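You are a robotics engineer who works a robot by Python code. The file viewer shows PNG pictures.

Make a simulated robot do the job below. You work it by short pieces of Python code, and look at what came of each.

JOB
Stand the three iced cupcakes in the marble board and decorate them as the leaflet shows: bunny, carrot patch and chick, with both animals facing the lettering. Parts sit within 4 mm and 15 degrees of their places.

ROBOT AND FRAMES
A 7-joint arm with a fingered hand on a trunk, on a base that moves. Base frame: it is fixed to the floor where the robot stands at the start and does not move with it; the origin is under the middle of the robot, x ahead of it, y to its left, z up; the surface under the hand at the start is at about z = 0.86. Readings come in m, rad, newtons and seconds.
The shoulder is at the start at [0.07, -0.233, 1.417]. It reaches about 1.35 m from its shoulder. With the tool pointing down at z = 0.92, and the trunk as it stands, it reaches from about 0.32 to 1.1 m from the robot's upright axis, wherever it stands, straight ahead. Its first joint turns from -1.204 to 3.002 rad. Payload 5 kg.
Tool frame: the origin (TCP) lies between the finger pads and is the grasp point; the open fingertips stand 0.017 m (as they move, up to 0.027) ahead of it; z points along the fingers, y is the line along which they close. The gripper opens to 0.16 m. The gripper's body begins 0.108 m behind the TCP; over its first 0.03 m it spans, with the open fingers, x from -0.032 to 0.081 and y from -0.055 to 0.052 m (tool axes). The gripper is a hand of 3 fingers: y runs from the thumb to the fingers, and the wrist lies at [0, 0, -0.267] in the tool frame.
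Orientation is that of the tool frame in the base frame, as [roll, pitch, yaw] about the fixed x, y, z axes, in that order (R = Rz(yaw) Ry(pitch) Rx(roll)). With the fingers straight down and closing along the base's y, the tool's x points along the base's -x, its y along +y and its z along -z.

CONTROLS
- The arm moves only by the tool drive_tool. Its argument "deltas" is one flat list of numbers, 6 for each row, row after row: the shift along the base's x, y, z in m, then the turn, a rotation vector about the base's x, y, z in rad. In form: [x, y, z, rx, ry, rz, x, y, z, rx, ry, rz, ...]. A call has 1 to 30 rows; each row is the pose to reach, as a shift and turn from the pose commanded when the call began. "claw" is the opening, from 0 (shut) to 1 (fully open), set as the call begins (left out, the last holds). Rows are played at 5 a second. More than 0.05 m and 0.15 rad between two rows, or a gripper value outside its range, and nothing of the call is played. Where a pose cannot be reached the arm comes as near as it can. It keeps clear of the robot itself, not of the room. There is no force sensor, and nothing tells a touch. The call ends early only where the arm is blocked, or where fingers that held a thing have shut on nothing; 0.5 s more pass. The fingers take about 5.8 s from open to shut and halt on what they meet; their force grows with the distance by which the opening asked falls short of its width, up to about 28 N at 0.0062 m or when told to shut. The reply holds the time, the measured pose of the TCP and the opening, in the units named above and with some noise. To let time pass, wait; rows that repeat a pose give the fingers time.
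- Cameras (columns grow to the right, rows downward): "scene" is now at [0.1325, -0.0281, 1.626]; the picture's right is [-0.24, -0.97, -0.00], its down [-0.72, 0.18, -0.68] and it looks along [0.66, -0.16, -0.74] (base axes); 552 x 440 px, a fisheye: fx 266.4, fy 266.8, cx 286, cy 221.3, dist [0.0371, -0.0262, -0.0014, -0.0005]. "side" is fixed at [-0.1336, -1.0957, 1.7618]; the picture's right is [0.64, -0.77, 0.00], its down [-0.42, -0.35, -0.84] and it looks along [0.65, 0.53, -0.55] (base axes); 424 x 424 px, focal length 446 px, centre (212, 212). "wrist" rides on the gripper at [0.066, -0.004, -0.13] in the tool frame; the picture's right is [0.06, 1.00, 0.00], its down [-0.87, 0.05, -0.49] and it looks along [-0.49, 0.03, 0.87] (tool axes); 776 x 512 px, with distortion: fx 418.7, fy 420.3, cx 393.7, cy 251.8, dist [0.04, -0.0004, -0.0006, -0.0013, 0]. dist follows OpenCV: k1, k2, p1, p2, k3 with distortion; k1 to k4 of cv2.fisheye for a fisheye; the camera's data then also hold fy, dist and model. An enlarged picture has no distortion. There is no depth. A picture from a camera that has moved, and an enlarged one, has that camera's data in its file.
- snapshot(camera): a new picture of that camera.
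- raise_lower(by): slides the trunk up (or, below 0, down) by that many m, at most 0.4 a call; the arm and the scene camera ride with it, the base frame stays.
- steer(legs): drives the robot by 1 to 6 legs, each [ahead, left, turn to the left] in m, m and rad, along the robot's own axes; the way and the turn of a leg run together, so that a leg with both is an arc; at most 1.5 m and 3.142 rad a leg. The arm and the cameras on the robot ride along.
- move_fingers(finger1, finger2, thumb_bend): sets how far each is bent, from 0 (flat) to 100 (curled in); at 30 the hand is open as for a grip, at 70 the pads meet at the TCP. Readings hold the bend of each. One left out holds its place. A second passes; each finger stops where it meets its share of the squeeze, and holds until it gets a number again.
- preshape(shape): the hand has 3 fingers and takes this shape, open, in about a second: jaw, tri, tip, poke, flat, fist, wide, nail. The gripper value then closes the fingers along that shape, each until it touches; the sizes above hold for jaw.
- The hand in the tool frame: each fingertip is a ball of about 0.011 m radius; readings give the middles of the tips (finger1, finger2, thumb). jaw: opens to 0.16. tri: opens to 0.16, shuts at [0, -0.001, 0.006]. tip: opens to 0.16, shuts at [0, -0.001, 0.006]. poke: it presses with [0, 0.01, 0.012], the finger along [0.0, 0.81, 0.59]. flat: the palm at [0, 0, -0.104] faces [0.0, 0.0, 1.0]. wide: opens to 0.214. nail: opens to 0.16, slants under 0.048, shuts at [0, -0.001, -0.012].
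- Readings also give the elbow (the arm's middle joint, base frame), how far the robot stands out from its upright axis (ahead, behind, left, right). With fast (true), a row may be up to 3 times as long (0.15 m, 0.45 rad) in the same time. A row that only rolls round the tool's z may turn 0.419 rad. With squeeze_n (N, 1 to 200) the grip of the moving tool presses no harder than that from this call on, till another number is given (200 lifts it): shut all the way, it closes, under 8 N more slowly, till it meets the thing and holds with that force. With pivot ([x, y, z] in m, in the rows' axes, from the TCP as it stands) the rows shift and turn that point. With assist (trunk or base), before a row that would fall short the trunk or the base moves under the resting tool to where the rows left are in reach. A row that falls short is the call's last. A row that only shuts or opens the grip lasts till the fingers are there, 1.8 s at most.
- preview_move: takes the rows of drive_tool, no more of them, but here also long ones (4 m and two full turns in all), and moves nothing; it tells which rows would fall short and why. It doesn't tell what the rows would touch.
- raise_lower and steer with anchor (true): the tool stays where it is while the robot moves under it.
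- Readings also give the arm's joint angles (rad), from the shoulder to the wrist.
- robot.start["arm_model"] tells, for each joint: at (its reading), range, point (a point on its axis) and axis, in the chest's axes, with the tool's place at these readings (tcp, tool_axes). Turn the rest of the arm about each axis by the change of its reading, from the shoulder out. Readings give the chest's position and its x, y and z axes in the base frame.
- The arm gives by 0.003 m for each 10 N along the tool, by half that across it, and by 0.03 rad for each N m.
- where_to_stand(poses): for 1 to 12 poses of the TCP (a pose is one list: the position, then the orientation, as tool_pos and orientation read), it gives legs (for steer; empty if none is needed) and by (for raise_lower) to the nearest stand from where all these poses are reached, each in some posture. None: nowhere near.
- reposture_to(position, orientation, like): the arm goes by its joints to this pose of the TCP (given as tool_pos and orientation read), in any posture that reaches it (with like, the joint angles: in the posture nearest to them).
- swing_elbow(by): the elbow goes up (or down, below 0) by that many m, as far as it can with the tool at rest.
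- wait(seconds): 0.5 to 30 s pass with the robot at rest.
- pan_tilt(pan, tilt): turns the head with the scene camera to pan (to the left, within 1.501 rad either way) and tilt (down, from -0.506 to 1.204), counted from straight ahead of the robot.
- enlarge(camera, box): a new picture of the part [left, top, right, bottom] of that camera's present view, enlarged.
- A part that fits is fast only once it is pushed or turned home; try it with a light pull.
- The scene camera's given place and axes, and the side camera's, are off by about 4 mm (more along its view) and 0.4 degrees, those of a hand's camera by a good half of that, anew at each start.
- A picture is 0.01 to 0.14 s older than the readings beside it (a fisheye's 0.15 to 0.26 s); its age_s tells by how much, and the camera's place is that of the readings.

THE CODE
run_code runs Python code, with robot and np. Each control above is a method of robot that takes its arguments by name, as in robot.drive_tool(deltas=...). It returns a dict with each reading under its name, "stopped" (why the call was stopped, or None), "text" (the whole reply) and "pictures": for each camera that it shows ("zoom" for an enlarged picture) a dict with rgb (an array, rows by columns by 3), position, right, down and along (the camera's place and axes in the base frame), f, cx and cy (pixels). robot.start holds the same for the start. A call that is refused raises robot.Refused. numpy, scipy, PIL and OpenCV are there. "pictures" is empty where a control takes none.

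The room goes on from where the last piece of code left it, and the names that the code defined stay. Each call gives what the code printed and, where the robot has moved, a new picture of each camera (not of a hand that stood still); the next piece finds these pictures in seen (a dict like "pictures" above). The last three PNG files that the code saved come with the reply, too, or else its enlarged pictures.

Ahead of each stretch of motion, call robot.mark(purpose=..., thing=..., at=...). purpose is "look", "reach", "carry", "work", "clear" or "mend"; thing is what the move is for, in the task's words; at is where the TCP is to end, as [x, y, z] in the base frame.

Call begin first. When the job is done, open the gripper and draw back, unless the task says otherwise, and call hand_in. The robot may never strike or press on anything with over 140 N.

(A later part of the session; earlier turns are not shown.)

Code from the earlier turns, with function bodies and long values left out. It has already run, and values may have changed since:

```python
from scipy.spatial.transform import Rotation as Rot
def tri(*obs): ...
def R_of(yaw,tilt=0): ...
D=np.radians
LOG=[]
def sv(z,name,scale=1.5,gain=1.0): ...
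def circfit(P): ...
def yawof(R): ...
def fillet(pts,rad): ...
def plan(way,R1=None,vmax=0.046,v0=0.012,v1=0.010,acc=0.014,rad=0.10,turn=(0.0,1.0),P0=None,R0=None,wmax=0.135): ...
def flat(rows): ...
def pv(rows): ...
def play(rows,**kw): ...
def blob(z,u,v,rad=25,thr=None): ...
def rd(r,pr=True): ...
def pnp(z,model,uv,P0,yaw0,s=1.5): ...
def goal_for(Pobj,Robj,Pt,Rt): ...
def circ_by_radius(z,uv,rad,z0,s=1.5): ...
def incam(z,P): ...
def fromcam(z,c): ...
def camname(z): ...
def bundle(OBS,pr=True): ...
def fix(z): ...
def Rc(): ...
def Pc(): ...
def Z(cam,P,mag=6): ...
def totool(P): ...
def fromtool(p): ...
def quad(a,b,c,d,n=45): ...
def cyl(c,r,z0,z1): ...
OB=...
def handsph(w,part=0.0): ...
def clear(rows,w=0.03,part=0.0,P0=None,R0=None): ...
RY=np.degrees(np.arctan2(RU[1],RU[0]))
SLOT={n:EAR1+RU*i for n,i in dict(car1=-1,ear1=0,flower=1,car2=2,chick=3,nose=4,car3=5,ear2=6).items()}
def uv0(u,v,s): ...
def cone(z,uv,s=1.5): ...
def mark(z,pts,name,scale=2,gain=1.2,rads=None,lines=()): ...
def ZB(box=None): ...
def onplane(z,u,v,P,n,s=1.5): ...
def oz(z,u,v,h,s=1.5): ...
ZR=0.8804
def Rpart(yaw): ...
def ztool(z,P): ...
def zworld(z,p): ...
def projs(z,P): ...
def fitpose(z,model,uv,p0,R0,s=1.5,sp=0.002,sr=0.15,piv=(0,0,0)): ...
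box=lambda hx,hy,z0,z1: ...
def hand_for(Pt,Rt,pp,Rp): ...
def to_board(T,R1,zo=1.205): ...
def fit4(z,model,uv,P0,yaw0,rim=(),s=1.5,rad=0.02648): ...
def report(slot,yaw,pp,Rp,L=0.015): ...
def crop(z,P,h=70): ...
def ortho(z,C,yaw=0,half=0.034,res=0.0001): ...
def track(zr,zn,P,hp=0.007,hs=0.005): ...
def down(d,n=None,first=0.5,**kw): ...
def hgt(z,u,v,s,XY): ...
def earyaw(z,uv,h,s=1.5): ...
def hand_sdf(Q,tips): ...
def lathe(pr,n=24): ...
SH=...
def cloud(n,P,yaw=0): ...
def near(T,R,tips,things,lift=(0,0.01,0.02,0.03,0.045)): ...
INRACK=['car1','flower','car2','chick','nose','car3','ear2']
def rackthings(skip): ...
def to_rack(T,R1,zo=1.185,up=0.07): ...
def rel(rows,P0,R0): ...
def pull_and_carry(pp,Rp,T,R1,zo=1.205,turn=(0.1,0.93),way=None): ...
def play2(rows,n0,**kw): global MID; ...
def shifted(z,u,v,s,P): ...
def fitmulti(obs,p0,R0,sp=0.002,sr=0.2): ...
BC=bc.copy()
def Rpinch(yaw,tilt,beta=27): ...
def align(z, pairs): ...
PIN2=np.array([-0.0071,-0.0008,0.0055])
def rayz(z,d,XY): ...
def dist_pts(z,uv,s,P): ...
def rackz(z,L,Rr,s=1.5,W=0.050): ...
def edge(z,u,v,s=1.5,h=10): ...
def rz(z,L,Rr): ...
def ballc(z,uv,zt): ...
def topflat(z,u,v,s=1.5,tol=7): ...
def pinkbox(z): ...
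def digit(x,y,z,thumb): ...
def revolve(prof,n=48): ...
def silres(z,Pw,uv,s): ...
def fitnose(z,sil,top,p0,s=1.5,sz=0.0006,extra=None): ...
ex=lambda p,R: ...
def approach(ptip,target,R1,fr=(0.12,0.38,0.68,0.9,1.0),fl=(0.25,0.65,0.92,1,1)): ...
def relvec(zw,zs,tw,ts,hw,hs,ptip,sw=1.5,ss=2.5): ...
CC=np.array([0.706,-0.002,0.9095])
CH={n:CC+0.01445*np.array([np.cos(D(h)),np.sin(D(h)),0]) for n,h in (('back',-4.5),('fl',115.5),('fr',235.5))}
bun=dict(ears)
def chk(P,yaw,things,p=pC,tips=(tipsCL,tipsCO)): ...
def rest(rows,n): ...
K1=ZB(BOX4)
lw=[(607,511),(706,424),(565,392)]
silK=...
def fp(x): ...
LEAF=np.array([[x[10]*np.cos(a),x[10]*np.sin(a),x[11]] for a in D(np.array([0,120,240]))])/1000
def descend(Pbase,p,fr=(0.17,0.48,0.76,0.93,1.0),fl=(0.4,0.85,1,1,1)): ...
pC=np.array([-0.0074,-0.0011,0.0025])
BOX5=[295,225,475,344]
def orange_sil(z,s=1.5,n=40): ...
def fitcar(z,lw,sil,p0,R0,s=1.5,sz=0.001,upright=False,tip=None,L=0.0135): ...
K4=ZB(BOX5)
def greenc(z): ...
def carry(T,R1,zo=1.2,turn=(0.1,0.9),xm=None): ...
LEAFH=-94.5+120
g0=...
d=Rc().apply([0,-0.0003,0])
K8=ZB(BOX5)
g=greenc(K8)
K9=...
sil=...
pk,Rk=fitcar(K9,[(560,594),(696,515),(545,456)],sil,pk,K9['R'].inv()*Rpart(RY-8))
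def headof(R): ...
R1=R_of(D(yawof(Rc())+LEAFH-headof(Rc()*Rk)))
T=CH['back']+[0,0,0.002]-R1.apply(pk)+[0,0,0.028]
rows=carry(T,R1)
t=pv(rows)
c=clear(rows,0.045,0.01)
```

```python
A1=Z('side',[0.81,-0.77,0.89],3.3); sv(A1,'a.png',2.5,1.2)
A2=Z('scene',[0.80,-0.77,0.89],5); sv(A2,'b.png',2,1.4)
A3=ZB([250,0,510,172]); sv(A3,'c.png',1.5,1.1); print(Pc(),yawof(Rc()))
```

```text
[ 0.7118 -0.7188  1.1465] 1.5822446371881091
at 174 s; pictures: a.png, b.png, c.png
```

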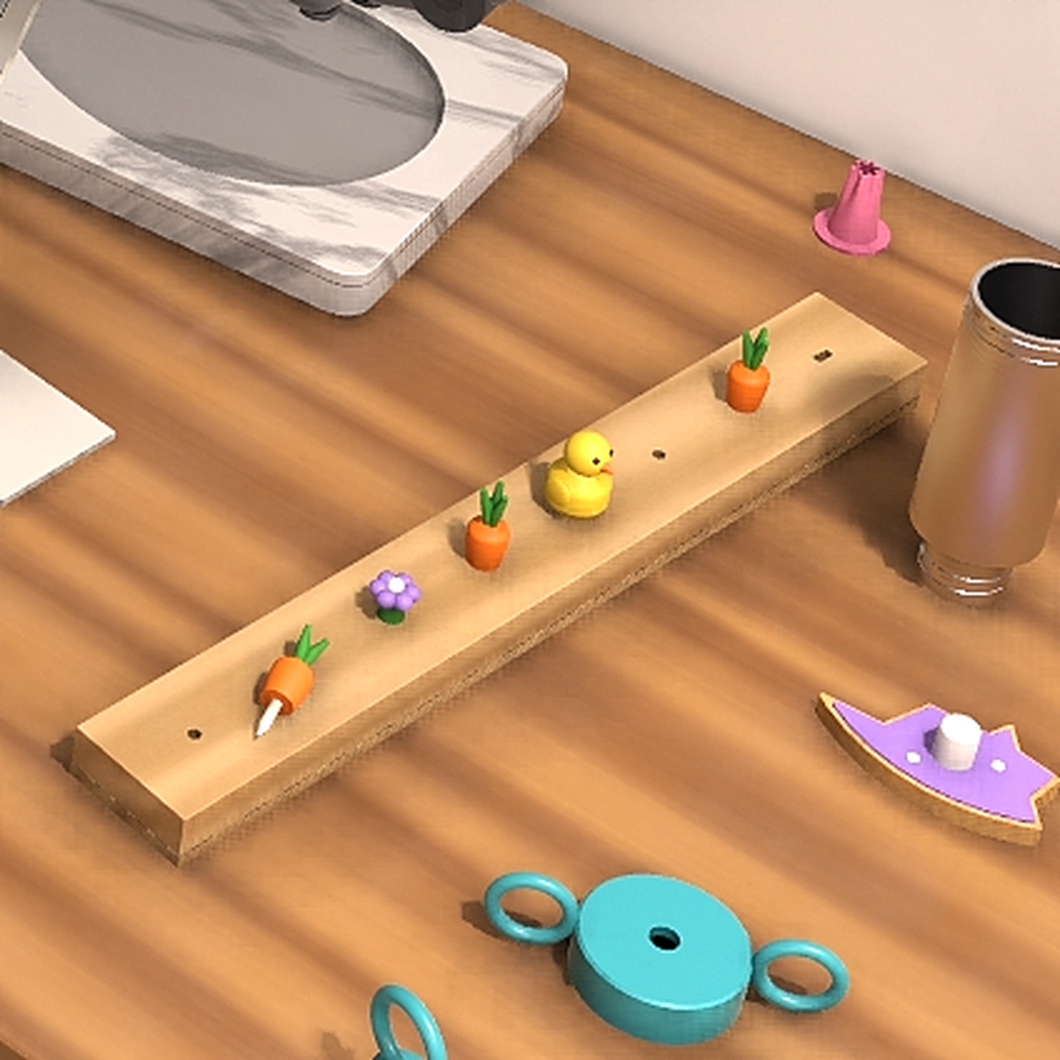

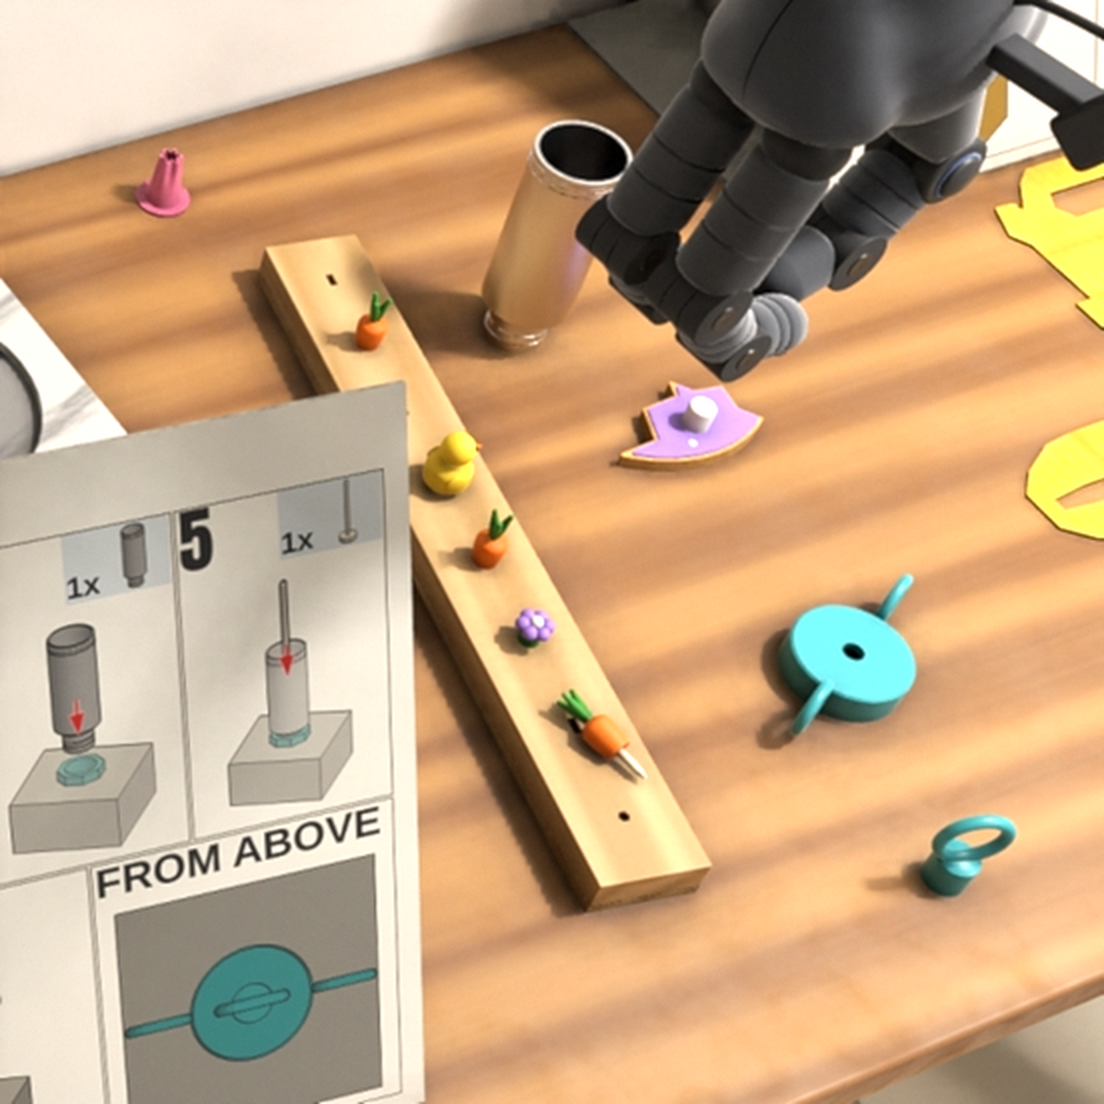

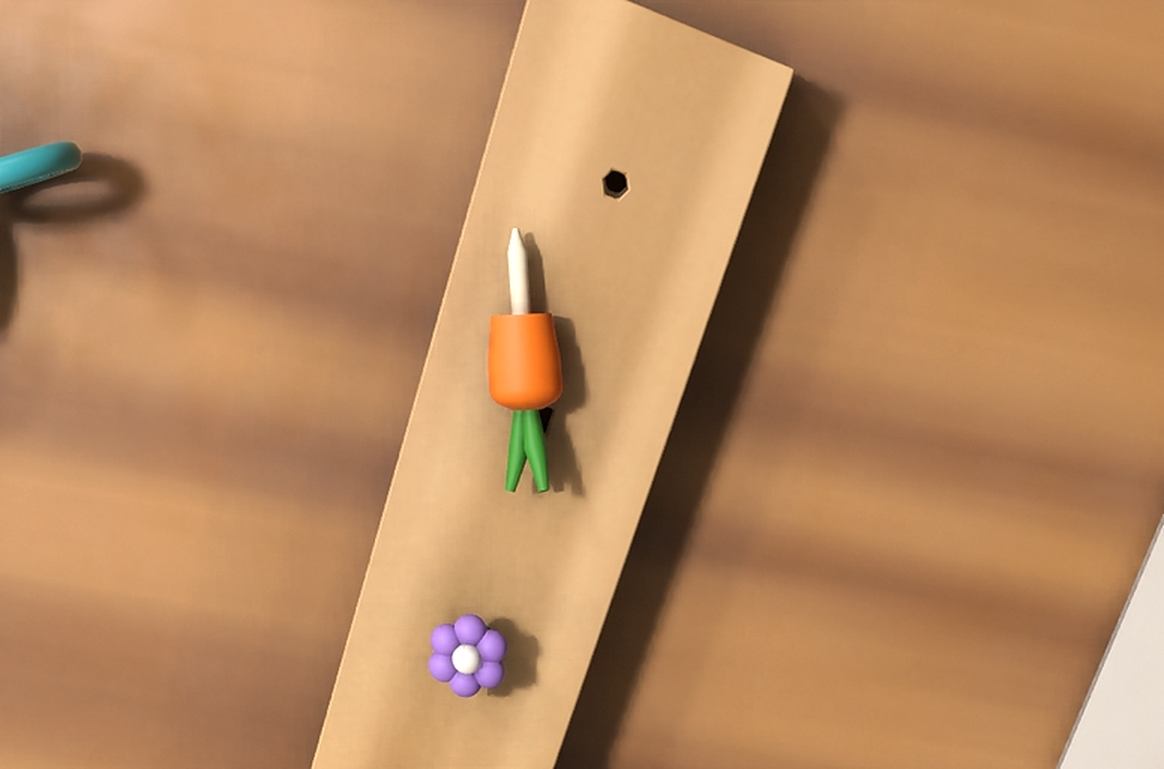

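```python
cs=[(77,728),(181,821),(816,292),(926,362),(194,734),(658,454),(822,356)]; cc=[(597,888),(711,867),(266,248),(356,236),(624,816),None,(331,279)]
Q=np.array([oz(A1,*p,ZR,2.5) for p in cs]); print(Q); print(np.array([oz(A2,*p,ZR,2) for p in cc if p]))
print('wrist hole',oz(A3,615,184,ZR),'corner',oz(A3,793,70,ZR))
print('shift car1 hole',Q[4]-SLOT['car1'],'nose',Q[5]-SLOT['nose'],'ear2',Q[6]-SLOT['ear2'])
d=Q[6]-Q[4]; print('heading',np.degrees(np.arctan2(d[1],d[0])))
for j in robot.start['arm_model']['joints'] if 'joints' in robot.start['arm_model'] else [robot.start['arm_model']]: print(j)
A4=ZB([318,40,428,120]); sv(A4,'a.png',1.5,1.0)
A5=Z('side',[0.69,-0.742,0.885],12); sv(A5,'b.png',2.5,1.1)
print(robot.snapshot(camera='wrist')['text'][:200])
```

```text
[[ 0.6405 -0.696   0.8804]
 [ 0.6277 -0.7428  0.8804]
 [ 1.0088 -0.7888  0.8804]
 [ 0.9962 -0.8364  0.8804]
 [ 0.6627 -0.7265  0.8804]
 [ 0.8858 -0.7829  0.8804]
 [ 0.9748 -0.8057  0.8804]]
[[ 0.642  -0.694   0.8804]
 [ 0.6293 -0.7429  0.8804]
 [ 1.0087 -0.7895  0.8804]
 [ 0.9957 -0.837   0.8804]
 [ 0.6637 -0.727   0.8804]
 [ 0.9756 -0.8063  0.8804]]
wrist hole [ 0.6635 -0.7268  0.8804] corner [ 0.6417 -0.6957  0.8804]
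shift car1 hole [-0.0173  0.0072 -0.    ] nose [-0.0165  0.0074  0.    ] ear2 [-0.0164  0.0073  0.    ]
heading -14.236118157945922
{'at': [-0.35901, 2.09265, 0.21136, 2.08253, -1.16012, 0.32289, 0.73077], 'range': [[-1.15192, 2.96706], [-0.40143, 2.56563], [-2.56563, 2.56563], [0.03491, 2.51327], [-1.46608, 1.46608], [-2.00713, 2.00713], [-3.00197, 3.00197]], 'point': [[0.066, -0.1372, 0.0015], [0.066, -0.2252, 0.002], [0.0953, -0.3708, 0.0815], [0.2005, -0.7066, 0.2607], [0.5506, -0.5153, 0.1117], [0.571, -0.5385, 0.0227], [0.5712, -0.5391, -0.0323]], 'axis': [[0.0, -1.0, 0.0057], [-0.9372, 0.002, 0.3487], [0.1738, -0.8643, 0.4721], [0.099, 0.4923, 0.8648], [0.6313, -0.7028, 0.3278], [0.7448, 0.6673, -0.0035], [0.0048, -0.0106, -0.9999]], 'slides': [False, False, False, False, False, False, False], 'tcp': [0.5723, -0.5413, -0.244], 'tool_axes': [[-1.0, 0.0002, -0.0048], [0.0002, 0.9999, -0.0106], [0.0048, -0.0106, -0.9999]]}
taken
at 174 s; pictures: a.png, b.png
```

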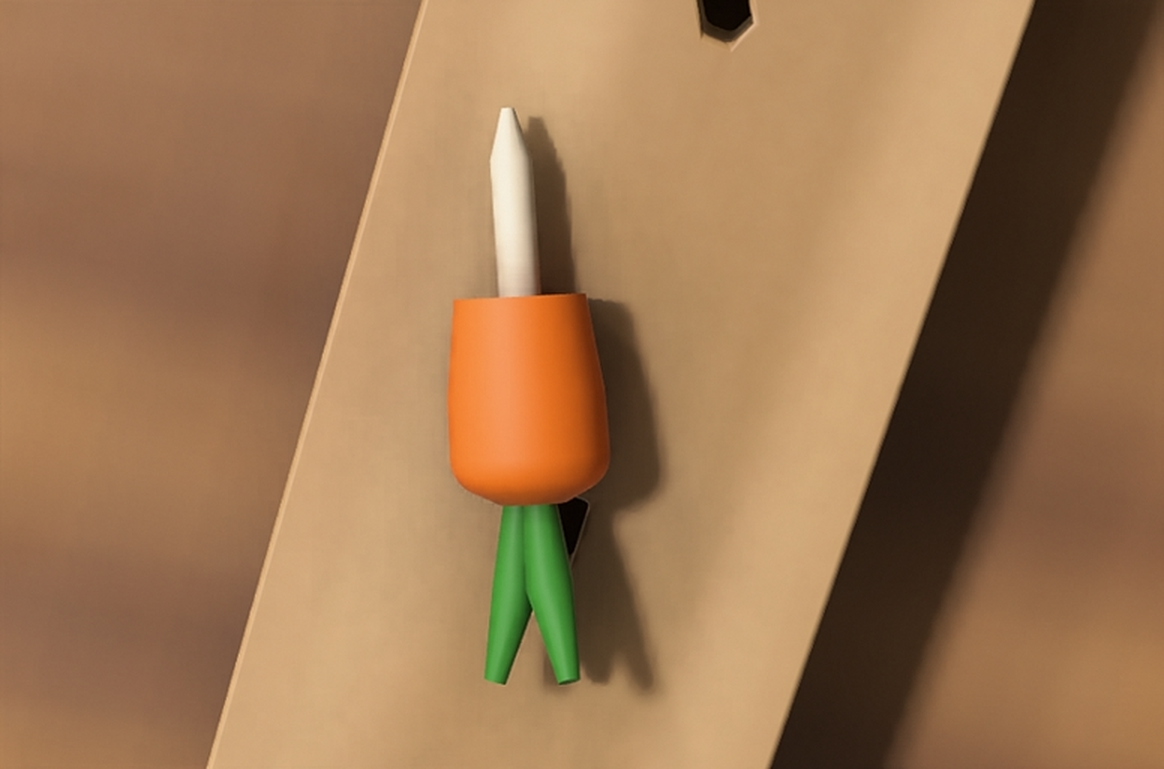

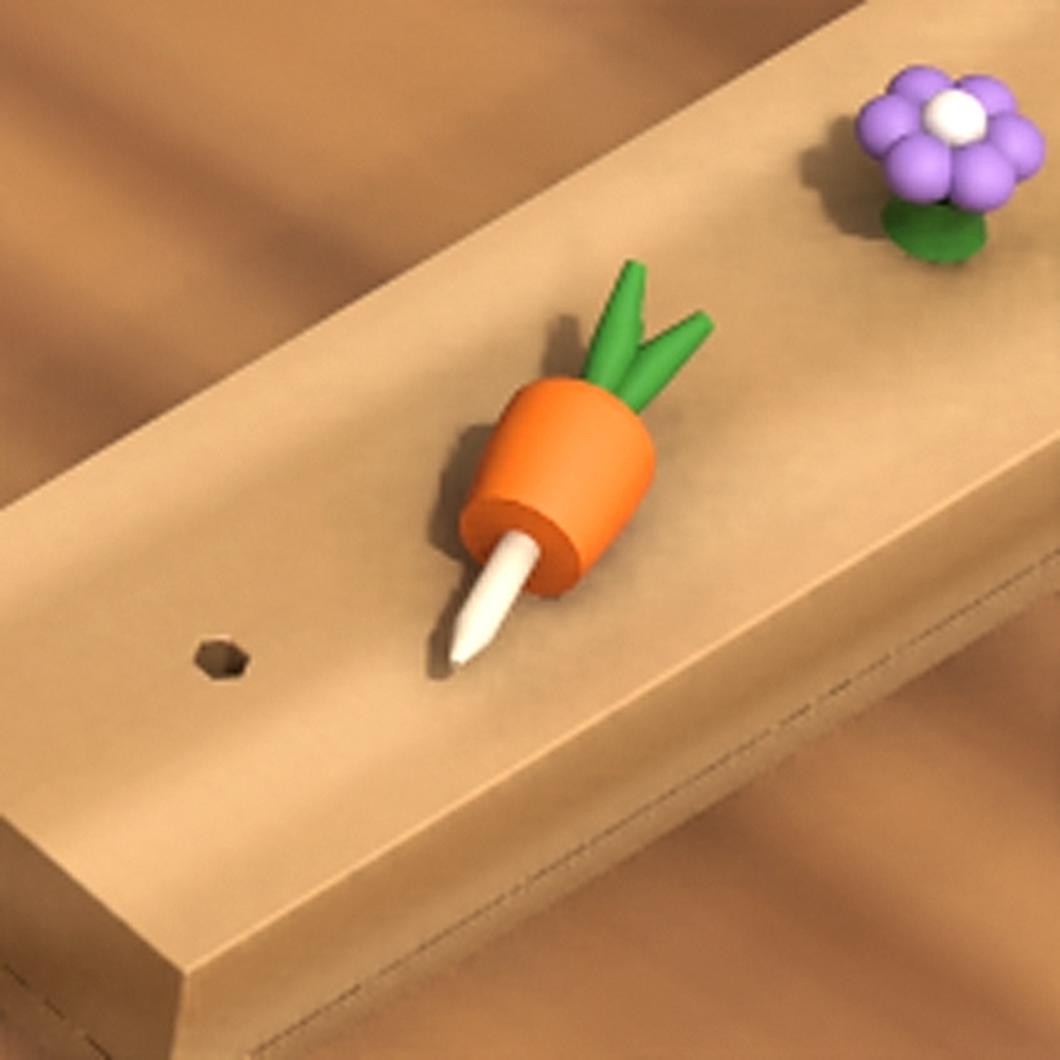

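```python
SHIFT=np.array([-0.0165,0.0072,0]); SLOT0={k:v.copy() for k,v in SLOT.items()}; SLOT={k:v+SHIFT for k,v in SLOT0.items()}; INRACK.remove('car1')
H1=oz(A3,615,184,ZR); A5a=shifted(A5,222,659,2.5,H1)
pt,e=tri((A4,507,108,1.5),(A5a,457,660,2.5)); pb,e2=tri((A4,520,296,1.5),(A5a,521,547,2.5)); print(pt,e*1000,pb,e2*1000,np.linalg.norm(pb-pt))
l1,e=tri((A4,568,682,1.5),(A5a,636,264,2.5)); l2,e2=tri((A4,495,682,1.5),(A5a,706,319,2.5)); print(l1,e*1000,l2,e2*1000)
ax=(pb-pt)/np.linalg.norm(pb-pt); print('axis',ax,np.degrees(np.arctan2(ax[1],ax[0])),np.degrees(np.arcsin(ax[2])),(l1-pb)@ax,(l2-pb)@ax)
up_=np.cross(ax,np.cross([0,0,1],ax)); up_/=np.linalg.norm(up_)
for p in [(454,300),(586,294),(448,395),(605,390),(451,465),(609,455),(457,480),(603,478),(468,492),(592,490),(497,503),(562,503),(491,160),(531,155),(498,295),(540,293)]:
    q=onplane(A4,*p,pb,up_)-pb; print(p,round(q@ax*1000,1),round(np.linalg.norm(q-ax*(q@ax))*1000,2))
AM=robot.start['arm_model']
def fk(q,r=None):
    r=r or LOG[-1]; P=np.array(AM['tcp']); R=Rot.from_matrix(np.array(AM['tool_axes']).T); pts=[np.array(p,float) for p in AM['point']]
    for i in range(6,-1,-1):
        Ri=Rot.from_rotvec(np.array(AM['axis'][i])/np.linalg.norm(AM['axis'][i])*(q[i]-AM['at'][i])); c=np.array(AM['point'][i]); P=c+Ri.apply(P-c); R=Ri*R
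        for k in range(i+1,7): pts[k]=c+Ri.apply(pts[k]-c)
    C=Rot.from_matrix(np.array(r['chest axes']).T); return C.apply(P)+r['chest position'],C*R,C.apply(np.array(pts))+r['chest position']
q0=np.array(LOG[-1]['joint angles']); P,R,J=fk(q0); print(P,Pc(),(R*Rc().inv()).as_rotvec(),J[3],LOG[-1]['elbow'])
for tilt in (-20,-30,-40,-50,-60):
    R1=Rpinch(33,tilt); T=pb+ax*0.013+[0,0,0.006]-R1.apply(PIN2); print(tilt,R1.apply([0,0,1]))
    print(robot.preview_move(deltas=flat([np.r_[T-Pc(),(R1*Rc().inv()).as_rotvec()]]))['text'][:600])
```

```text
[ 0.6725 -0.7448  0.885 ] [0.0465 0.0465] [ 0.6873 -0.7427  0.8861] [0.0041 0.0041] 0.014973391544583681
[ 0.7182 -0.736   0.8933] [0.1244 0.1244] [ 0.7196 -0.7428  0.8898] [0.0334 0.0334]
axis [0.9876 0.1419 0.0675] 8.17946469255051 3.8702795970890858 0.0319761537726898 0.032104302111142645
(454, 300) 0.0 5.86
(586, 294) 0.1 5.79
(448, 395) 7.7 7.05
(605, 390) 8.0 6.92
(451, 465) 13.6 7.29
(609, 455) 13.4 6.9
(457, 480) 14.8 6.86
(603, 478) 15.3 6.23
(468, 492) 15.9 5.95
(592, 490) 16.3 5.18
(497, 503) 17.0 3.43
(562, 503) 17.2 2.41
(491, 160) -11.0 1.69
(531, 155) -11.2 1.81
(498, 295) -0.2 1.95
(540, 293) -0.2 1.75
[ 0.7111 -0.712   1.1505] [ 0.7118 -0.7188  1.1465] [-0.0074 -0.0019  0.0013] [ 0.3299 -0.8932  1.5606] [0.3314, -0.8904, 1.5626]
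-20 [-0.3401 -0.0358 -0.9397]
every row is in reach
fingertips at the last pose, as now bent (base frame): [[0.686, -0.746, 0.915], [0.708, -0.728, 0.907], [0.706, -0.751, 0.91]]
-30 [-0.4973 -0.0523 -0.866 ]
every row is in reach
fingertips at the last pose, as now bent (base frame): [[0.69, -0.746, 0.918], [0.711, -0.728, 0.905], [0.709, -0.75, 0.909]]
-40 [-0.6393 -0.0672 -0.766 ]
every row is in reach
fingertips at the last pose, as now bent (base frame): [[0.695, -0.745, 0.919], [0.713, -0.728, 0.903], [0.712, -0.75, 0.908]]
-50 [-0.7618 -0.0801 -0.6428]
every row is in reach
fingertips at the last pose, as now bent (base frame): [[0.7, -0.745, 0.92], [0.715, -0.728, 0.9], [0.715, -0.75, 0.906]]
-60 [-0.8613 -0.0905 -0.5   ]
would fall short: row 1 (row 1: joint 3, 5 at its end (1 is at the shoulder); short by 0.05 m and 0.244 rad; another posture of the arm reaches the last pose; with assist the robot looks for a place from which the rows are in reach)
fingertips at the last pose, as now bent (base frame): [[0.705, -0.744, 0.919], [0.716, -0.728, 0.897], [0.717, -0.75, 0.903]]
at 174 s; pictures: scene, wrist, side
```

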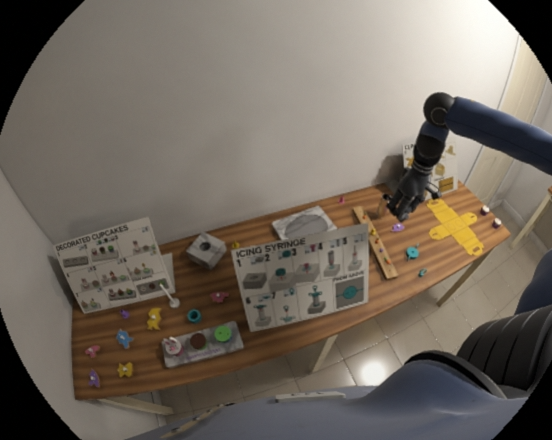

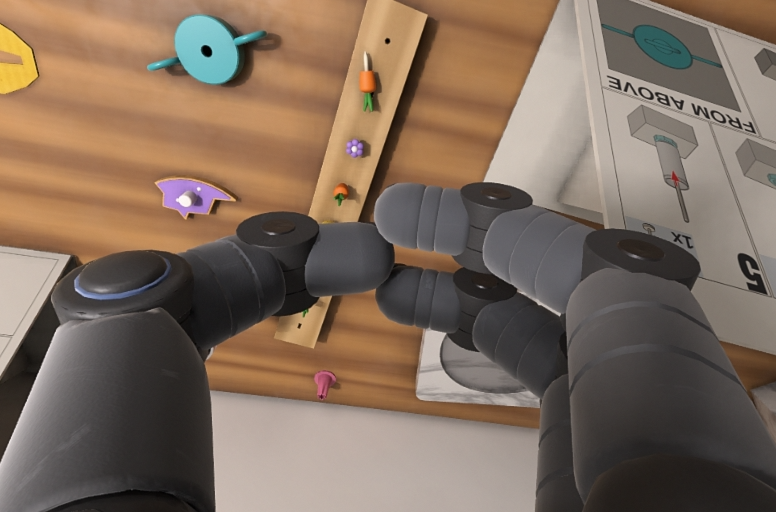

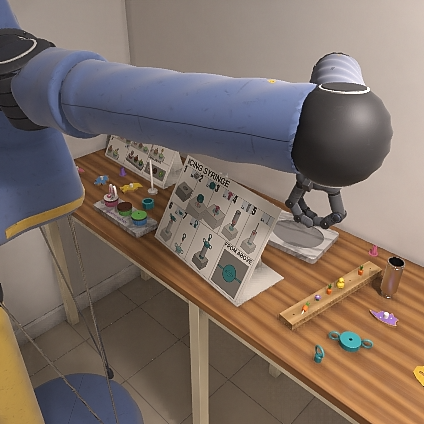

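```python
CPROF=np.array([(0,0),(5.85,0),(7.0,7.8),(7.1,13.5),(6.55,15.05),(5.55,16.1),(2.9,17.1),(0,17.1)])/1000; LEAF[:,2]=0.032
fitcar(K1,lw,silK,ztool(K1,[0.6767,-0.7347,0.8814]),K1['R'].inv()*Rpart(RY),sz=0.005)
SH['car']=np.vstack([revolve([(np.interp(h,[0,7.8,13.5,15,16.1,17.1,22,32],[5.85,7,7.1,6.55,5.55,2.9,3.7,5.4])/1000,h/1000) for h in np.arange(0,32.1,1.0)],24)])
g=np.random.default_rng(0).normal(size=(260,3)); SPH=g/np.linalg.norm(g,axis=1)[:,None]
i=np.arange(260)+0.5; SPH=np.c_[np.sqrt(1-(1-2*i/260)**2)*np.cos(i*2.39996),np.sqrt(1-(1-2*i/260)**2)*np.sin(i*2.39996),1-2*i/260]
def digitpts(t,thumb):
    x,J,rr,jr=digit(*t,thumb); pts=[]
    for a,b,r_ in zip(J[:-1],J[1:],rr):
        for u in np.linspace(0,1,7): pts.append(a+(b-a)*u+SPH*r_)
    an=np.linspace(0,2*np.pi,36,endpoint=False)
    for c,(hw,r_) in zip(J[1:3],jr):
        for xx in np.linspace(-hw,hw,7): pts.append(c+np.c_[np.full(36,xx),r_*np.cos(an),r_*np.sin(an)])
    e=(J[0]-J[1])/np.linalg.norm(J[0]-J[1]); s=-1 if thumb else 1; n=np.array([0,e[2],-e[1]])*s; k=1.13 if thumb else 1
    pts.append(np.array([J[0]+k*0.001*(n*9+e*l+np.array([sx*w,0,0])) for w,l in ((7,3.4),(6.3,6.2),(5,8.7),(2.2,9.8),(0,9.8)) for sx in (-1,1)]))
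    return np.vstack(pts)
def bodypts():
    p=[np.array([x,y,z])+SPH*0.032 for x in (0,) for y in (-0.023,0,0.02) for z in (-0.135,-0.15)]+[np.array([0,0,z])+SPH*0.035 for z in (-0.18,-0.21,-0.24,-0.27)]+[np.array([0.066,-0.004,-0.135])+SPH*0.022]
    return np.vstack(p)
def sd_box(Q,c,yaw,h):
    q=np.abs(Rpart(yaw).inv().apply(Q-c))-h; return np.linalg.norm(np.maximum(q,0),axis=1)+np.minimum(q.max(1),0)
def sd_cyl(Q,c,r_):
    q=np.c_[np.linalg.norm(Q[:,:2]-c[:2],axis=1)-r_,Q[:,2]-c[2]]; return np.linalg.norm(np.maximum(q,0),axis=1)+np.minimum(q.max(1),0)
from scipy.spatial import cKDTree
def sd_pts(C): 
    t=cKDTree(C); return lambda Q:t.query(Q)[0]
def room(T,R,tips,env,lim=0.015):
    parts={'f1':digitpts(tips[0],False),'f2':digitpts(tips[1],False),'th':digitpts(tips[2],True),'body':bodypts()}; out={}
    for k,p in parts.items():
        Q=R.apply(p)+T
        for n,f in env.items():
            d=f(Q).min()
            if d<lim: out[k+'-'+n]=round(float(d)*1000,1)
    return out
RC=(SLOT['car1']+SLOT['ear2'])/2
def rackenv(skip=None):
    e={'rack':lambda Q:sd_box(Q,RC-[0,0,0.0105],RY,[0.19,0.025,0.0105]),'table':lambda Q:Q[:,2]-0.8594,'barrel':sd_pts(OB['barrel']),'syr':sd_pts(OB['syr']),'teal':lambda Q:sd_cyl(Q,TEAL,0.05)}
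    for n in INRACK:
        if n!=skip: e[n]=sd_pts(cloud(n,SLOT[n],RY+90))
    return e
TEAL=tri((A1,664,938,2.5),(A2,853,652,2))[0]; print('teal',TEAL); TEAL[2]+=0.005
tipsG=[(0.015,0.05,0.006),(-0.015,0.0135,0.006),(0,-0.0145,0.005)]; tipsGO=[(0.015,0.05,0.006),(-0.015,0.0205,0.006),(0,-0.0225,0.005)]
G=pb+ax*0.012; pin=np.array([-0.0075,-0.0005,0.0055]); env=rackenv()
for tilt in (0,-30,-40,-48,-55):
    R=Rpinch(8.2+28,tilt,28); T=G+[0,0,ZR+0.014-G[2]]-R.apply(pin); print(tilt,room(T,R,tipsG,env),room(T,R,tipsGO,env))
GC=np.array([0.699,-0.086,0.9095])
benv={'choc':lambda Q:sd_cyl(Q,CC,0.0275),'green':lambda Q:sd_cyl(Q,GC,0.0275),'bunny':lambda Q:sd_cyl(Q,BC,0.0275),'ears':sd_pts(np.vstack(list(bun.values()))),'board':lambda Q:sd_box(Q,np.r_[CC[:2]-[0.008,0],0.87],-4.5,[0.046,0.135,0.0103]),'table':lambda Q:Q[:,2]-0.8594,'syr':sd_pts(OB['syr']),'plunger':sd_pts(OB['plunger'])}
for h in CH:
  for yaw in range(-20,161,20):
    R=Rpinch(yaw,38,28); l=-R.apply([0,0,1]); l[2]=0; l/=np.linalg.norm(l); T=CH[h]+[0,0,0.014]+0.006*l-R.apply(pin); s=''
    for y1 in (0.04,0.055,0.07,0.09):
        o=room(T,R,[(0.015,y1,0.006)]+tipsGO[1:],benv,0.03); o.pop('f2-choc',0); o.pop('th-choc',0); k=min(o,key=o.get); s+=f' {k} {o[k]} |'
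    print(h,yaw,s)
```

```text
base [-8.7  1.  23. ] mid [-8.5  1.   8. ] up [ 0.013 -0.003 -1.   ] tilt 0.8 leaf heading -13.4 rms 0.78
teal [ 0.6865 -0.8797  0.8753]
0 {'f1-rack': 0.2, 'f2-rack': 0.3, 'th-rack': -0.3} {'f1-rack': 0.2, 'f2-rack': 0.2, 'th-rack': 0.2}
-30 {'f2-rack': 0.4, 'th-rack': -0.7} {'f2-rack': 2.1, 'th-rack': 0.6}
-40 {'f2-rack': 1.0, 'th-rack': -0.3} {'f2-rack': 3.2, 'th-rack': 1.1}
-48 {'f2-rack': 1.8, 'th-rack': 0.3, 'th-flower': 12.9} {'f2-rack': 4.3, 'th-rack': 0.7, 'th-flower': 12.9}
-55 {'f2-rack': 2.6, 'th-rack': 0.8, 'th-flower': 9.6, 'th-car2': 10.4} {'f2-rack': 5.4, 'th-rack': 0.5, 'th-flower': 9.8, 'th-car2': 10.0}
back -20  f1-bunny -14.1 | f1-bunny -20.4 | f1-bunny -21.9 | f1-bunny -19.0 |
back 0  f1-bunny -4.1 | f1-bunny -11.1 | f1-bunny -17.9 | f1-bunny -27.3 |
back 20  f1-choc -3.8 | f1-board 1.5 | f1-board -2.9 | f1-board -8.8 |
back 40  f1-choc -7.0 | f1-board 1.5 | f1-board -2.9 | f1-board -3.0 |
back 60  f1-choc -8.1 | f1-board 1.5 | f1-board -2.0 | f1-board 7.1 |
back 80  f1-choc -6.6 | f1-board 1.5 | f1-board -1.5 | f1-board 9.8 |
back 100  f1-choc -3.1 | f1-board 1.5 | f1-board -2.9 | f1-board 2.2 |
back 120  f1-green -5.2 | f1-green -6.1 | f1-board -2.9 | f1-board -5.9 |
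back 140  f1-green -15.0 | f1-green -20.4 | f1-green -21.1 | f1-green -17.0 |
back 160  f1-green -5.2 | f1-green -12.0 | f1-green -19.7 | f1-green -27.0 |
fl -20  f1-bunny -10.8 | f1-bunny -18.2 | f1-bunny -26.3 | f1-bunny -23.1 |
fl 0  f1-bunny 0.7 | f1-bunny -2.5 | f1-bunny -6.6 | f1-board -8.8 |
fl 20  f1-board 6.1 | f1-board 1.5 | f1-board -2.9 | f1-board -4.4 |
fl 40  f1-board 6.1 | f1-board 1.7 | f1-board 5.8 | f1-table 12.1 |
fl 60  f1-board 6.1 | f1-board 5.4 | f1-board 14.0 | f1-table 12.1 |
fl 80  f1-board 6.1 | f1-board 5.5 | f1-board 14.4 | f1-table 12.1 |
fl 100  f1-choc 5.7 | f1-board 1.5 | f1-board 7.4 | f1-table 12.1 |
fl 120  f1-choc 0.7 | f1-board 1.5 | f1-board -0.3 | f1-board 6.2 |
fl 140  f1-green -5.1 | f1-green -6.3 | f1-green -6.7 | f1-board -7.7 |
fl 160  f1-choc -7.0 | f1-green -15.1 | f1-green -23.4 | f1-green -24.6 |
fr -20  f1-choc -3.1 | f1-bunny -9.5 | f1-bunny -17.6 | f1-bunny -27.0 |
fr 0  f1-choc 1.6 | f1-board 1.5 | f1-board -2.9 | f1-board -8.8 |
fr 20  f1-board 6.1 | f1-board 1.5 | f1-board -2.9 | f1-board -4.4 |
fr 40  f1-board 6.1 | f1-board 1.7 | f1-board 5.8 | f1-table 12.1 |
fr 60  f1-board 6.1 | f1-board 5.4 | f1-board 14.0 | f1-table 12.1 |
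fr 80  f1-board 6.1 | f1-board 5.5 | f1-board 14.4 | f1-table 12.1 |
fr 100  f1-board 6.1 | f1-board 1.5 | f1-board 7.4 | f1-table 12.1 |
fr 120  f1-green -1.5 | f1-board 1.5 | f1-board -0.3 | f1-board 6.2 |
fr 140  f1-green -13.0 | f1-green -13.4 | f1-green -7.5 | f1-board -7.7 |
fr 160  f1-green -17.1 | f1-green -21.3 | f1-green -26.2 | f1-green -15.8 |
at 174 s; pictures: none, as the robot has not moved
```

```python
ax=np.array([np.cos(D(6.2))*np.cos(D(7.8)),np.cos(D(6.2))*np.sin(D(7.8)),np.sin(D(6.2))]); G=pb+ax*0.0115
hx=np.array([ax[0],ax[1],0])/np.hypot(*ax[:2])
R1=Rot.from_rotvec(-hx*D(2.5))*Rpinch(7.8+29,-48,29); TG=G+[0,0,ZR+0.0135-G[2]]-R1.apply(pin); print(room(TG,R1,tipsG,env),room(TG,R1,tipsGO,env))
T=TG+[0,0,0.02]
rows=plan([T+[0,0,0.08],T],R1,turn=(0.0,0.8),v0=0.012,v1=0.007,rad=0.05); t=pv(rows); c=clear(rows,0.06)
if 'fall short: row' not in t and c>0.012:
    robot.mark(purpose='mend',thing='carrot',at=[float(x) for x in TG])
    r=rd(robot.move_fingers(finger1=55.5,finger2=65,thumb_bend=65)); print(r['fingertips'],r['bend'],r['shape'])
    if abs(r['fingertips'][1][2]-0.006)<0.004:
        play(rows)
        M1=ZB([290,160,490,292]); sv(M1,'a.png',1.5,1.2); print(Pc(),T)
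        MS=Z('side',G+[0,0,0.015],10); sv(MS,'b.png',2.5,1.2)
        MC=Z('scene',G+[0,0,0.015],10); sv(MC,'c.png',2,1.3)
```

```text
{'f2-rack': 0.7, 'th-rack': 0.3, 'th-flower': 13.1} {'f2-rack': 3.1, 'th-rack': 1.0, 'th-flower': 13.1}
11 rows: would fall short: row 9 (row 9: joint 3, 5 at its end (1 is at the shoulder); short by 0.008 m and 0.035 rad; another posture of the arm reaches the last pose; with assist the robot looks for a place from which the rows are in reach)
clearance {'syr': 0.043, 'cupl': 0.672, 'plunger': 0.703, 'barrel': 0.116}
at 174 s; pictures: scene, wrist, side
```

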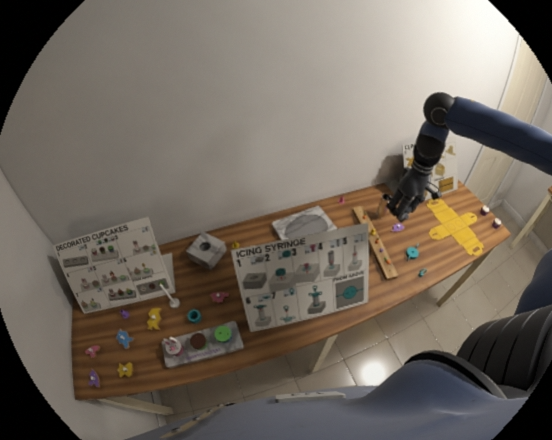

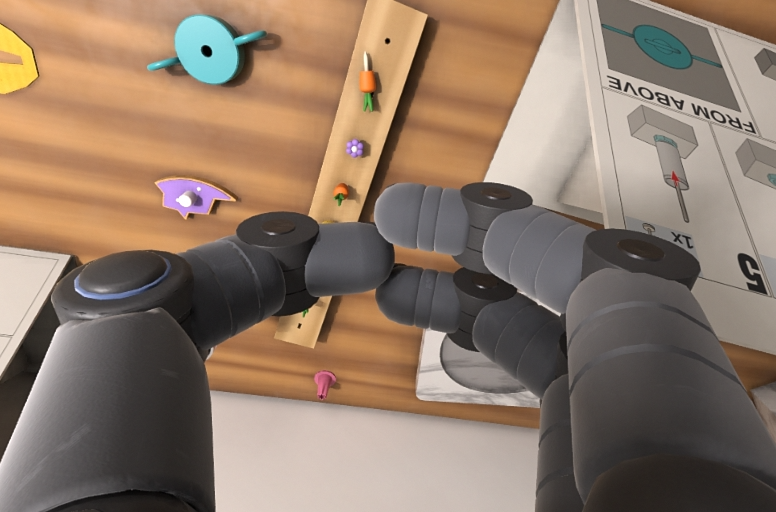

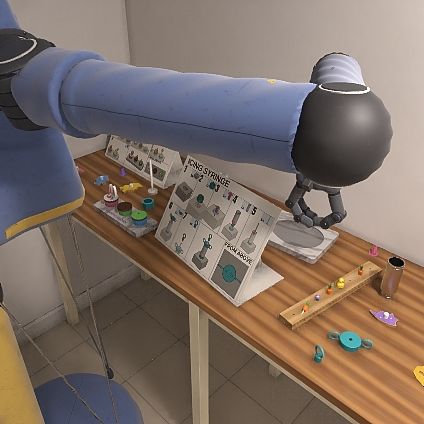

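```python
for tilt in (-50,-48,-46,-44,-42):
    R1=Rot.from_rotvec(-hx*D(2.5))*Rpinch(7.8+29,tilt,29); TG=G+[0,0,ZR+0.0135-G[2]]-R1.apply(pin); T=TG+[0,0,0.02]
    rows=plan([T+[0,0,0.08],T],R1,turn=(0.05,1.0),v0=0.012,v1=0.007,rad=0.05); print(tilt,room(TG,R1,tipsG,env)); t=pv(rows)
for yaw in (27,):
  for tl in (36,40,44):
    R2=Rpinch(yaw,tl,29); l=-R2.apply([0,0,1]); l[2]=0; l/=np.linalg.norm(l); T2=CH['fl']+[0,0,0.0125]+0.006*l-R2.apply(pin)
    ps=[(T,R1),(np.array([0.73,-0.72,1.15]),R_of(D(30))),(np.array([0.78,-0.42,1.21]),Rpinch(28,15,29)),(np.array([0.75,-0.05,1.21]),Rpinch(28,30,29)),(T2+[0,0,0.1],R2),(T2,R2)]
    pv(np.array([np.r_[p-Pc(),(r_*Rc().inv()).as_rotvec()] for p,r_ in ps]))
    for y1 in (0.03,0.035,0.04): print(tl,y1,room(T2,R2,[(0.015,y1,0.006)]+tipsG[1:],benv))
```

```text
-50 {'f2-rack': 1.0, 'th-rack': 0.5, 'th-flower': 12.2}
10 rows: would fall short: row 10 (row 10: joint 3, 5 at its end (1 is at the shoulder); short by 0.005 m and 0.035 rad; another posture of the arm reaches the last pose; with assist the robot looks for a place from which the rows are in reach)
-48 {'f2-rack': 0.7, 'th-rack': 0.3, 'th-flower': 13.1}
10 rows: every row is in reach
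-46 {'f2-rack': 0.5, 'th-rack': 0.1, 'th-flower': 14.1}
10 rows: every row is in reach
-44 {'f2-rack': 0.3, 'th-rack': -0.0}
10 rows: every row is in reach
-42 {'f2-rack': 0.1, 'th-rack': -0.2}
9 rows: every row is in reach
6 rows: would fall short: row 5, 6 (row 5: the arm would meet the robot's body; short by 0.098 m and 0.035 rad; another posture of the arm reaches the last pose; with assist the robot looks for a place from which the rows are in reach)
36 0.03 {'f1-choc': 11.5, 'f1-board': 8.3, 'f2-choc': -0.4, 'th-choc': -0.1}
36 0.035 {'f1-board': 6.8, 'f2-choc': -0.4, 'th-choc': -0.1}
36 0.04 {'f1-board': 5.3, 'f2-choc': -0.4, 'th-choc': -0.1}
6 rows: would fall short: row 5, 6 (row 5: the arm would meet the robot's body; short by 0.113 m and 0.105 rad; another posture of the arm reaches the last pose; with assist the robot looks for a place from which the rows are in reach)
40 0.03 {'f1-choc': 10.3, 'f1-board': 6.7, 'f2-choc': -0.2, 'th-choc': 0.3}
40 0.035 {'f1-choc': 14.5, 'f1-board': 5.1, 'f2-choc': -0.2, 'th-choc': 0.3}
40 0.04 {'f1-board': 3.4, 'f2-choc': -0.2, 'th-choc': 0.3}
6 rows: would fall short: row 5, 6 (row 5: the arm would meet the robot's body; short by 0.131 m and 0.157 rad; another posture of the arm reaches the last pose; with assist the robot looks for a place from which the rows are in reach)
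44 0.03 {'f1-choc': 9.0, 'f1-board': 5.2, 'f2-choc': 0.2, 'th-choc': 0.8}
44 0.035 {'f1-choc': 13.1, 'f1-board': 3.4, 'f2-choc': 0.2, 'th-choc': 0.8}
44 0.04 {'f1-board': 1.7, 'f2-choc': 0.2, 'th-choc': 0.8}
at 174 s; pictures: scene, wrist, side
```

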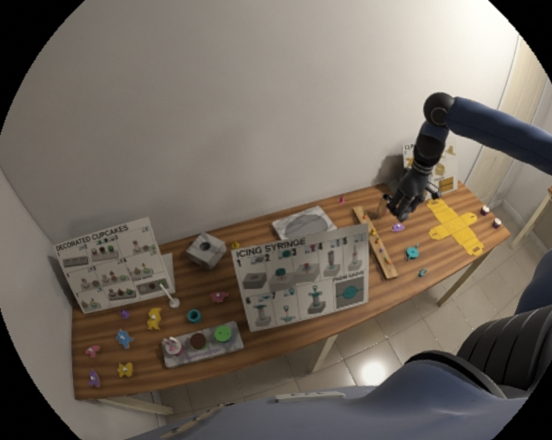

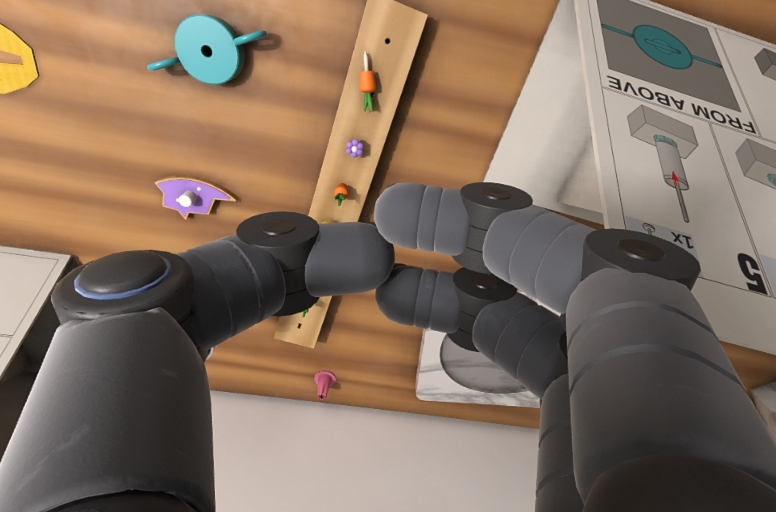

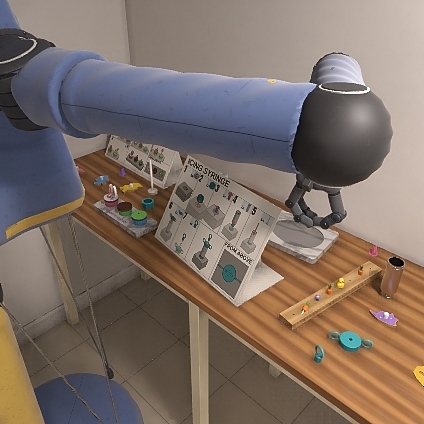

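```python
R1=Rot.from_rotvec(-hx*D(2.5))*Rpinch(7.8+29,-46,29); TG=G+[0,0,ZR+0.0137-G[2]]-R1.apply(pin); T=TG+[0,0,0.02]
for h in ('fl',):
 for yaw in (27,40,60,80,100):
  for var in (0,1):
    tl=38; R2=Rpinch(yaw,tl,29); l=-R2.apply([0,0,1]); l[2]=0; l/=np.linalg.norm(l); T2=CH[h]+[0,0,0.0125]+0.006*l-R2.apply(pin)
    ps=[(T,R1),(np.array([0.73,-0.72,1.15]),R_of(D(30))),(np.array([0.78,-0.42,1.21]),Rpinch((28+yaw)/2,15*var,29)),(np.array([0.75,-0.05,1.21]),Rpinch(yaw,5+25*var,29)),(T2+[0,0,0.06],R2),(T2,R2)]
    print(h,yaw,var,end=' '); t=pv(np.array([np.r_[p-Pc(),(r_*Rc().inv()).as_rotvec()] for p,r_ in ps]))
print(OB['syr'].min(0),OB['syr'].max(0))
```

```text
fl 27 0 6 rows: would fall short: row 5, 6 (row 5: the arm would meet the robot's body; short by 0.073 m and 0.175 rad; another posture of the arm reaches the last pose; with assist the robot looks for a place from which the rows are in reach)
fl 27 1 6 rows: would fall short: row 5, 6 (row 5: the arm would meet the robot's body; short by 0.134 m and 0.07 rad; another posture of the arm reaches the last pose; with assist the robot looks for a place from which the rows are in reach)
fl 40 0 6 rows: would fall short: row 5, 6 (row 5: the arm would meet the robot's body; short by 0.047 m and 0.105 rad; another posture of the arm reaches the last pose; with assist the robot looks for a place from which the rows are in reach)
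fl 40 1 6 rows: would fall short: row 5, 6 (row 5: the arm would meet the robot's body; short by 0.17 m and 0.105 rad; another posture of the arm reaches the last pose; with assist the robot looks for a place from which the rows are in reach)
fl 60 0 6 rows: every row is in reach
fl 60 1 6 rows: every row is in reach
fl 80 0 6 rows: every row is in reach
fl 80 1 6 rows: every row is in reach
fl 100 0 6 rows: every row is in reach
fl 100 1 6 rows: every row is in reach
[ 0.598 -0.612  0.862] [ 0.837 -0.167  1.125]
at 174 s; pictures: scene, wrist, side
```

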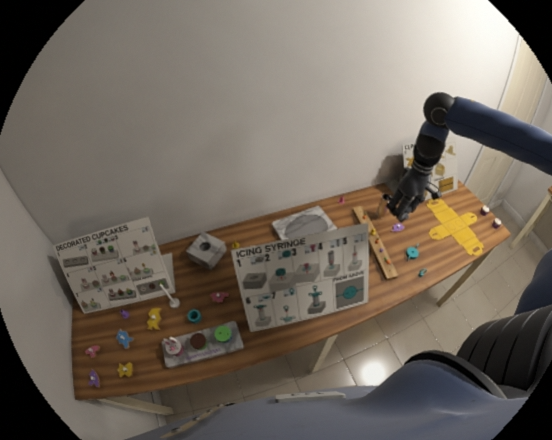

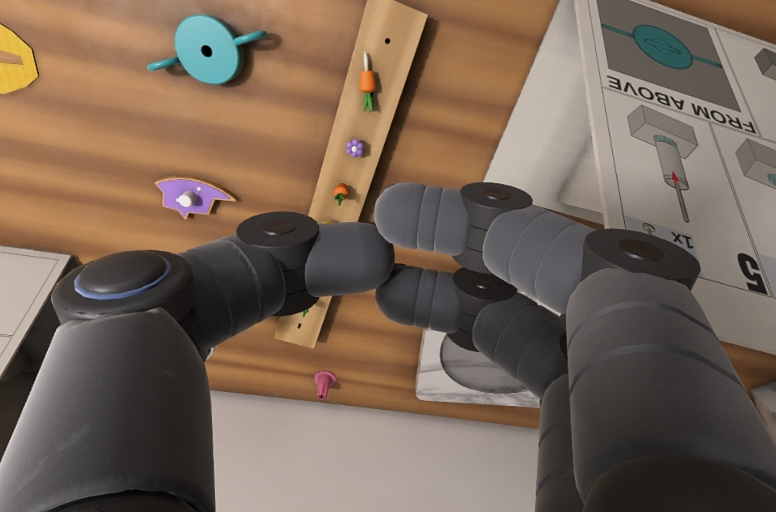

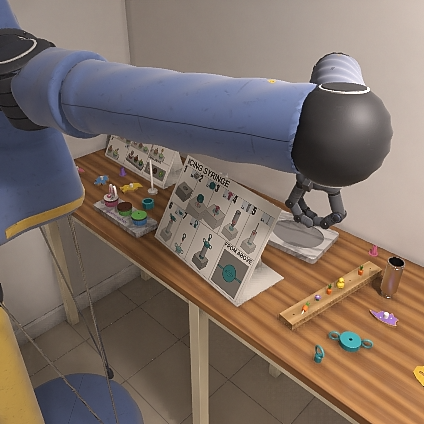

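```python
rows=plan([T+[0,0,0.08],T],R1,turn=(0.05,1.0),v0=0.012,v1=0.007,rad=0.05); t=pv(rows); c=clear(rows,0.06)
if 'fall short: row' not in t and c>0.012:
    robot.mark(purpose='mend',thing='carrot',at=[float(x) for x in TG])
    r=rd(robot.move_fingers(finger1=59,finger2=65,thumb_bend=65)); print(r['fingertips'],r['bend'],r['shape'])
    if abs(r['fingertips'][1][2]-0.006)<0.006:
        play(rows)
        M1=ZB([290,160,490,292]); sv(M1,'a.png',1.5,1.2); print(Pc(),T)
        MS=Z('side',G+[0,0,0.015],10); sv(MS,'b.png',2.5,1.2)
        MC=Z('scene',G+[0,0,0.015],10); sv(MC,'c.png',2,1.3)
```

```text
10 rows: every row is in reach
clearance {'syr': 0.043, 'cupl': 0.674, 'plunger': 0.705, 'barrel': 0.119}
stopped None t 175.9 pos [ 0.7116 -0.7162  1.1443] ori [ 3.141 -0.004 -3.113] w 0.0235
   q [ 1.885  1.304 -1.965  2.08  -1.457  0.021  0.522] elbow [ 0.3309 -0.8918  1.5592] base [0.25, -0.0921, -0.206] chest [0.2524, -0.1014, 1.5179]
[[0.0148, 0.0231, 0.0001], [-0.015, 0.0101, -0.0028], [0.0001, -0.0121, -0.0051]] [65.0, 72.0, 65.0] fingers
at 176 s; pictures: scene, wrist, side
```

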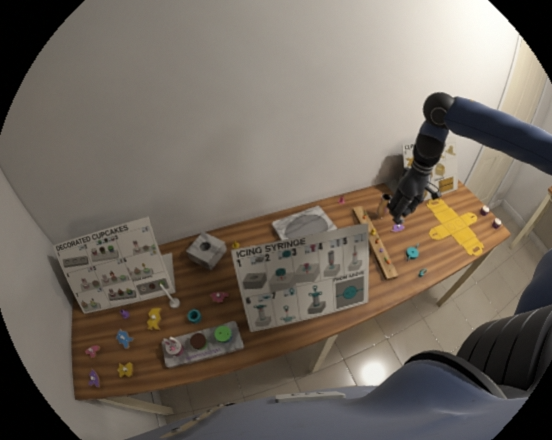

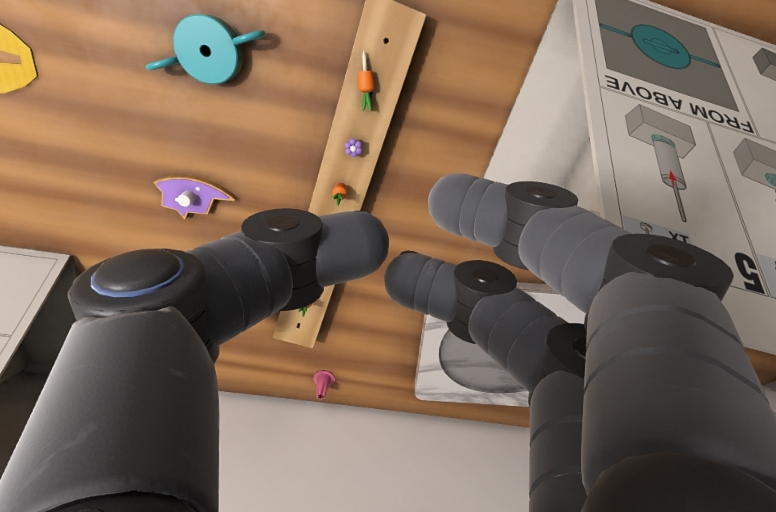

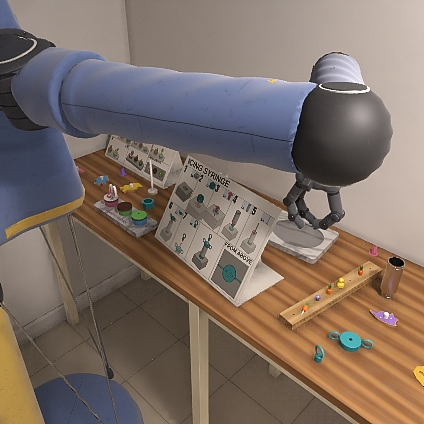

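```python
rows=plan([T+[0,0,0.08],T],R1,turn=(0.05,1.0),v0=0.012,v1=0.007,rad=0.05); t=pv(rows); print(t)
if 'fall short: row' not in t:
    play(rows)
    M1=ZB([290,160,490,292]); sv(M1,'a.png',1.5,1.2); print(Pc(),T)
    MS=Z('side',G+[0,0,0.015],10); sv(MS,'b.png',2.5,1.2)
    MC=Z('scene',G+[0,0,0.015],10); sv(MC,'c.png',2,1.3)
```

```text
10 rows: every row is in reach
every row is in reach
fingertips at the last pose, as now bent (base frame): [[0.68, -0.732, 0.939], [0.704, -0.726, 0.918], [0.708, -0.752, 0.922]]
stopped None t 178.5 pos [ 0.6997 -0.7416  0.9215] ori [ 2.72  -0.703 -2.359] w 0.0413
   q [ 1.602  0.614 -2.512  1.393 -1.452  0.442 -0.239] elbow [ 0.6686 -0.7324  1.5035] base [0.25, -0.0921, -0.206] chest [0.2541, -0.1009, 1.5189]
   tips [[0.015, 0.0318, 0.0056], [-0.015, 0.0214, 0.0057], [0.0002, -0.0221, 0.0051]] bend [59.0, 65.0, 65.0]
[ 0.6994 -0.7432  0.9223] [ 0.6983 -0.7441  0.9229]
at 178 s; pictures: scene, wrist, side, a.png, b.png, c.png
```

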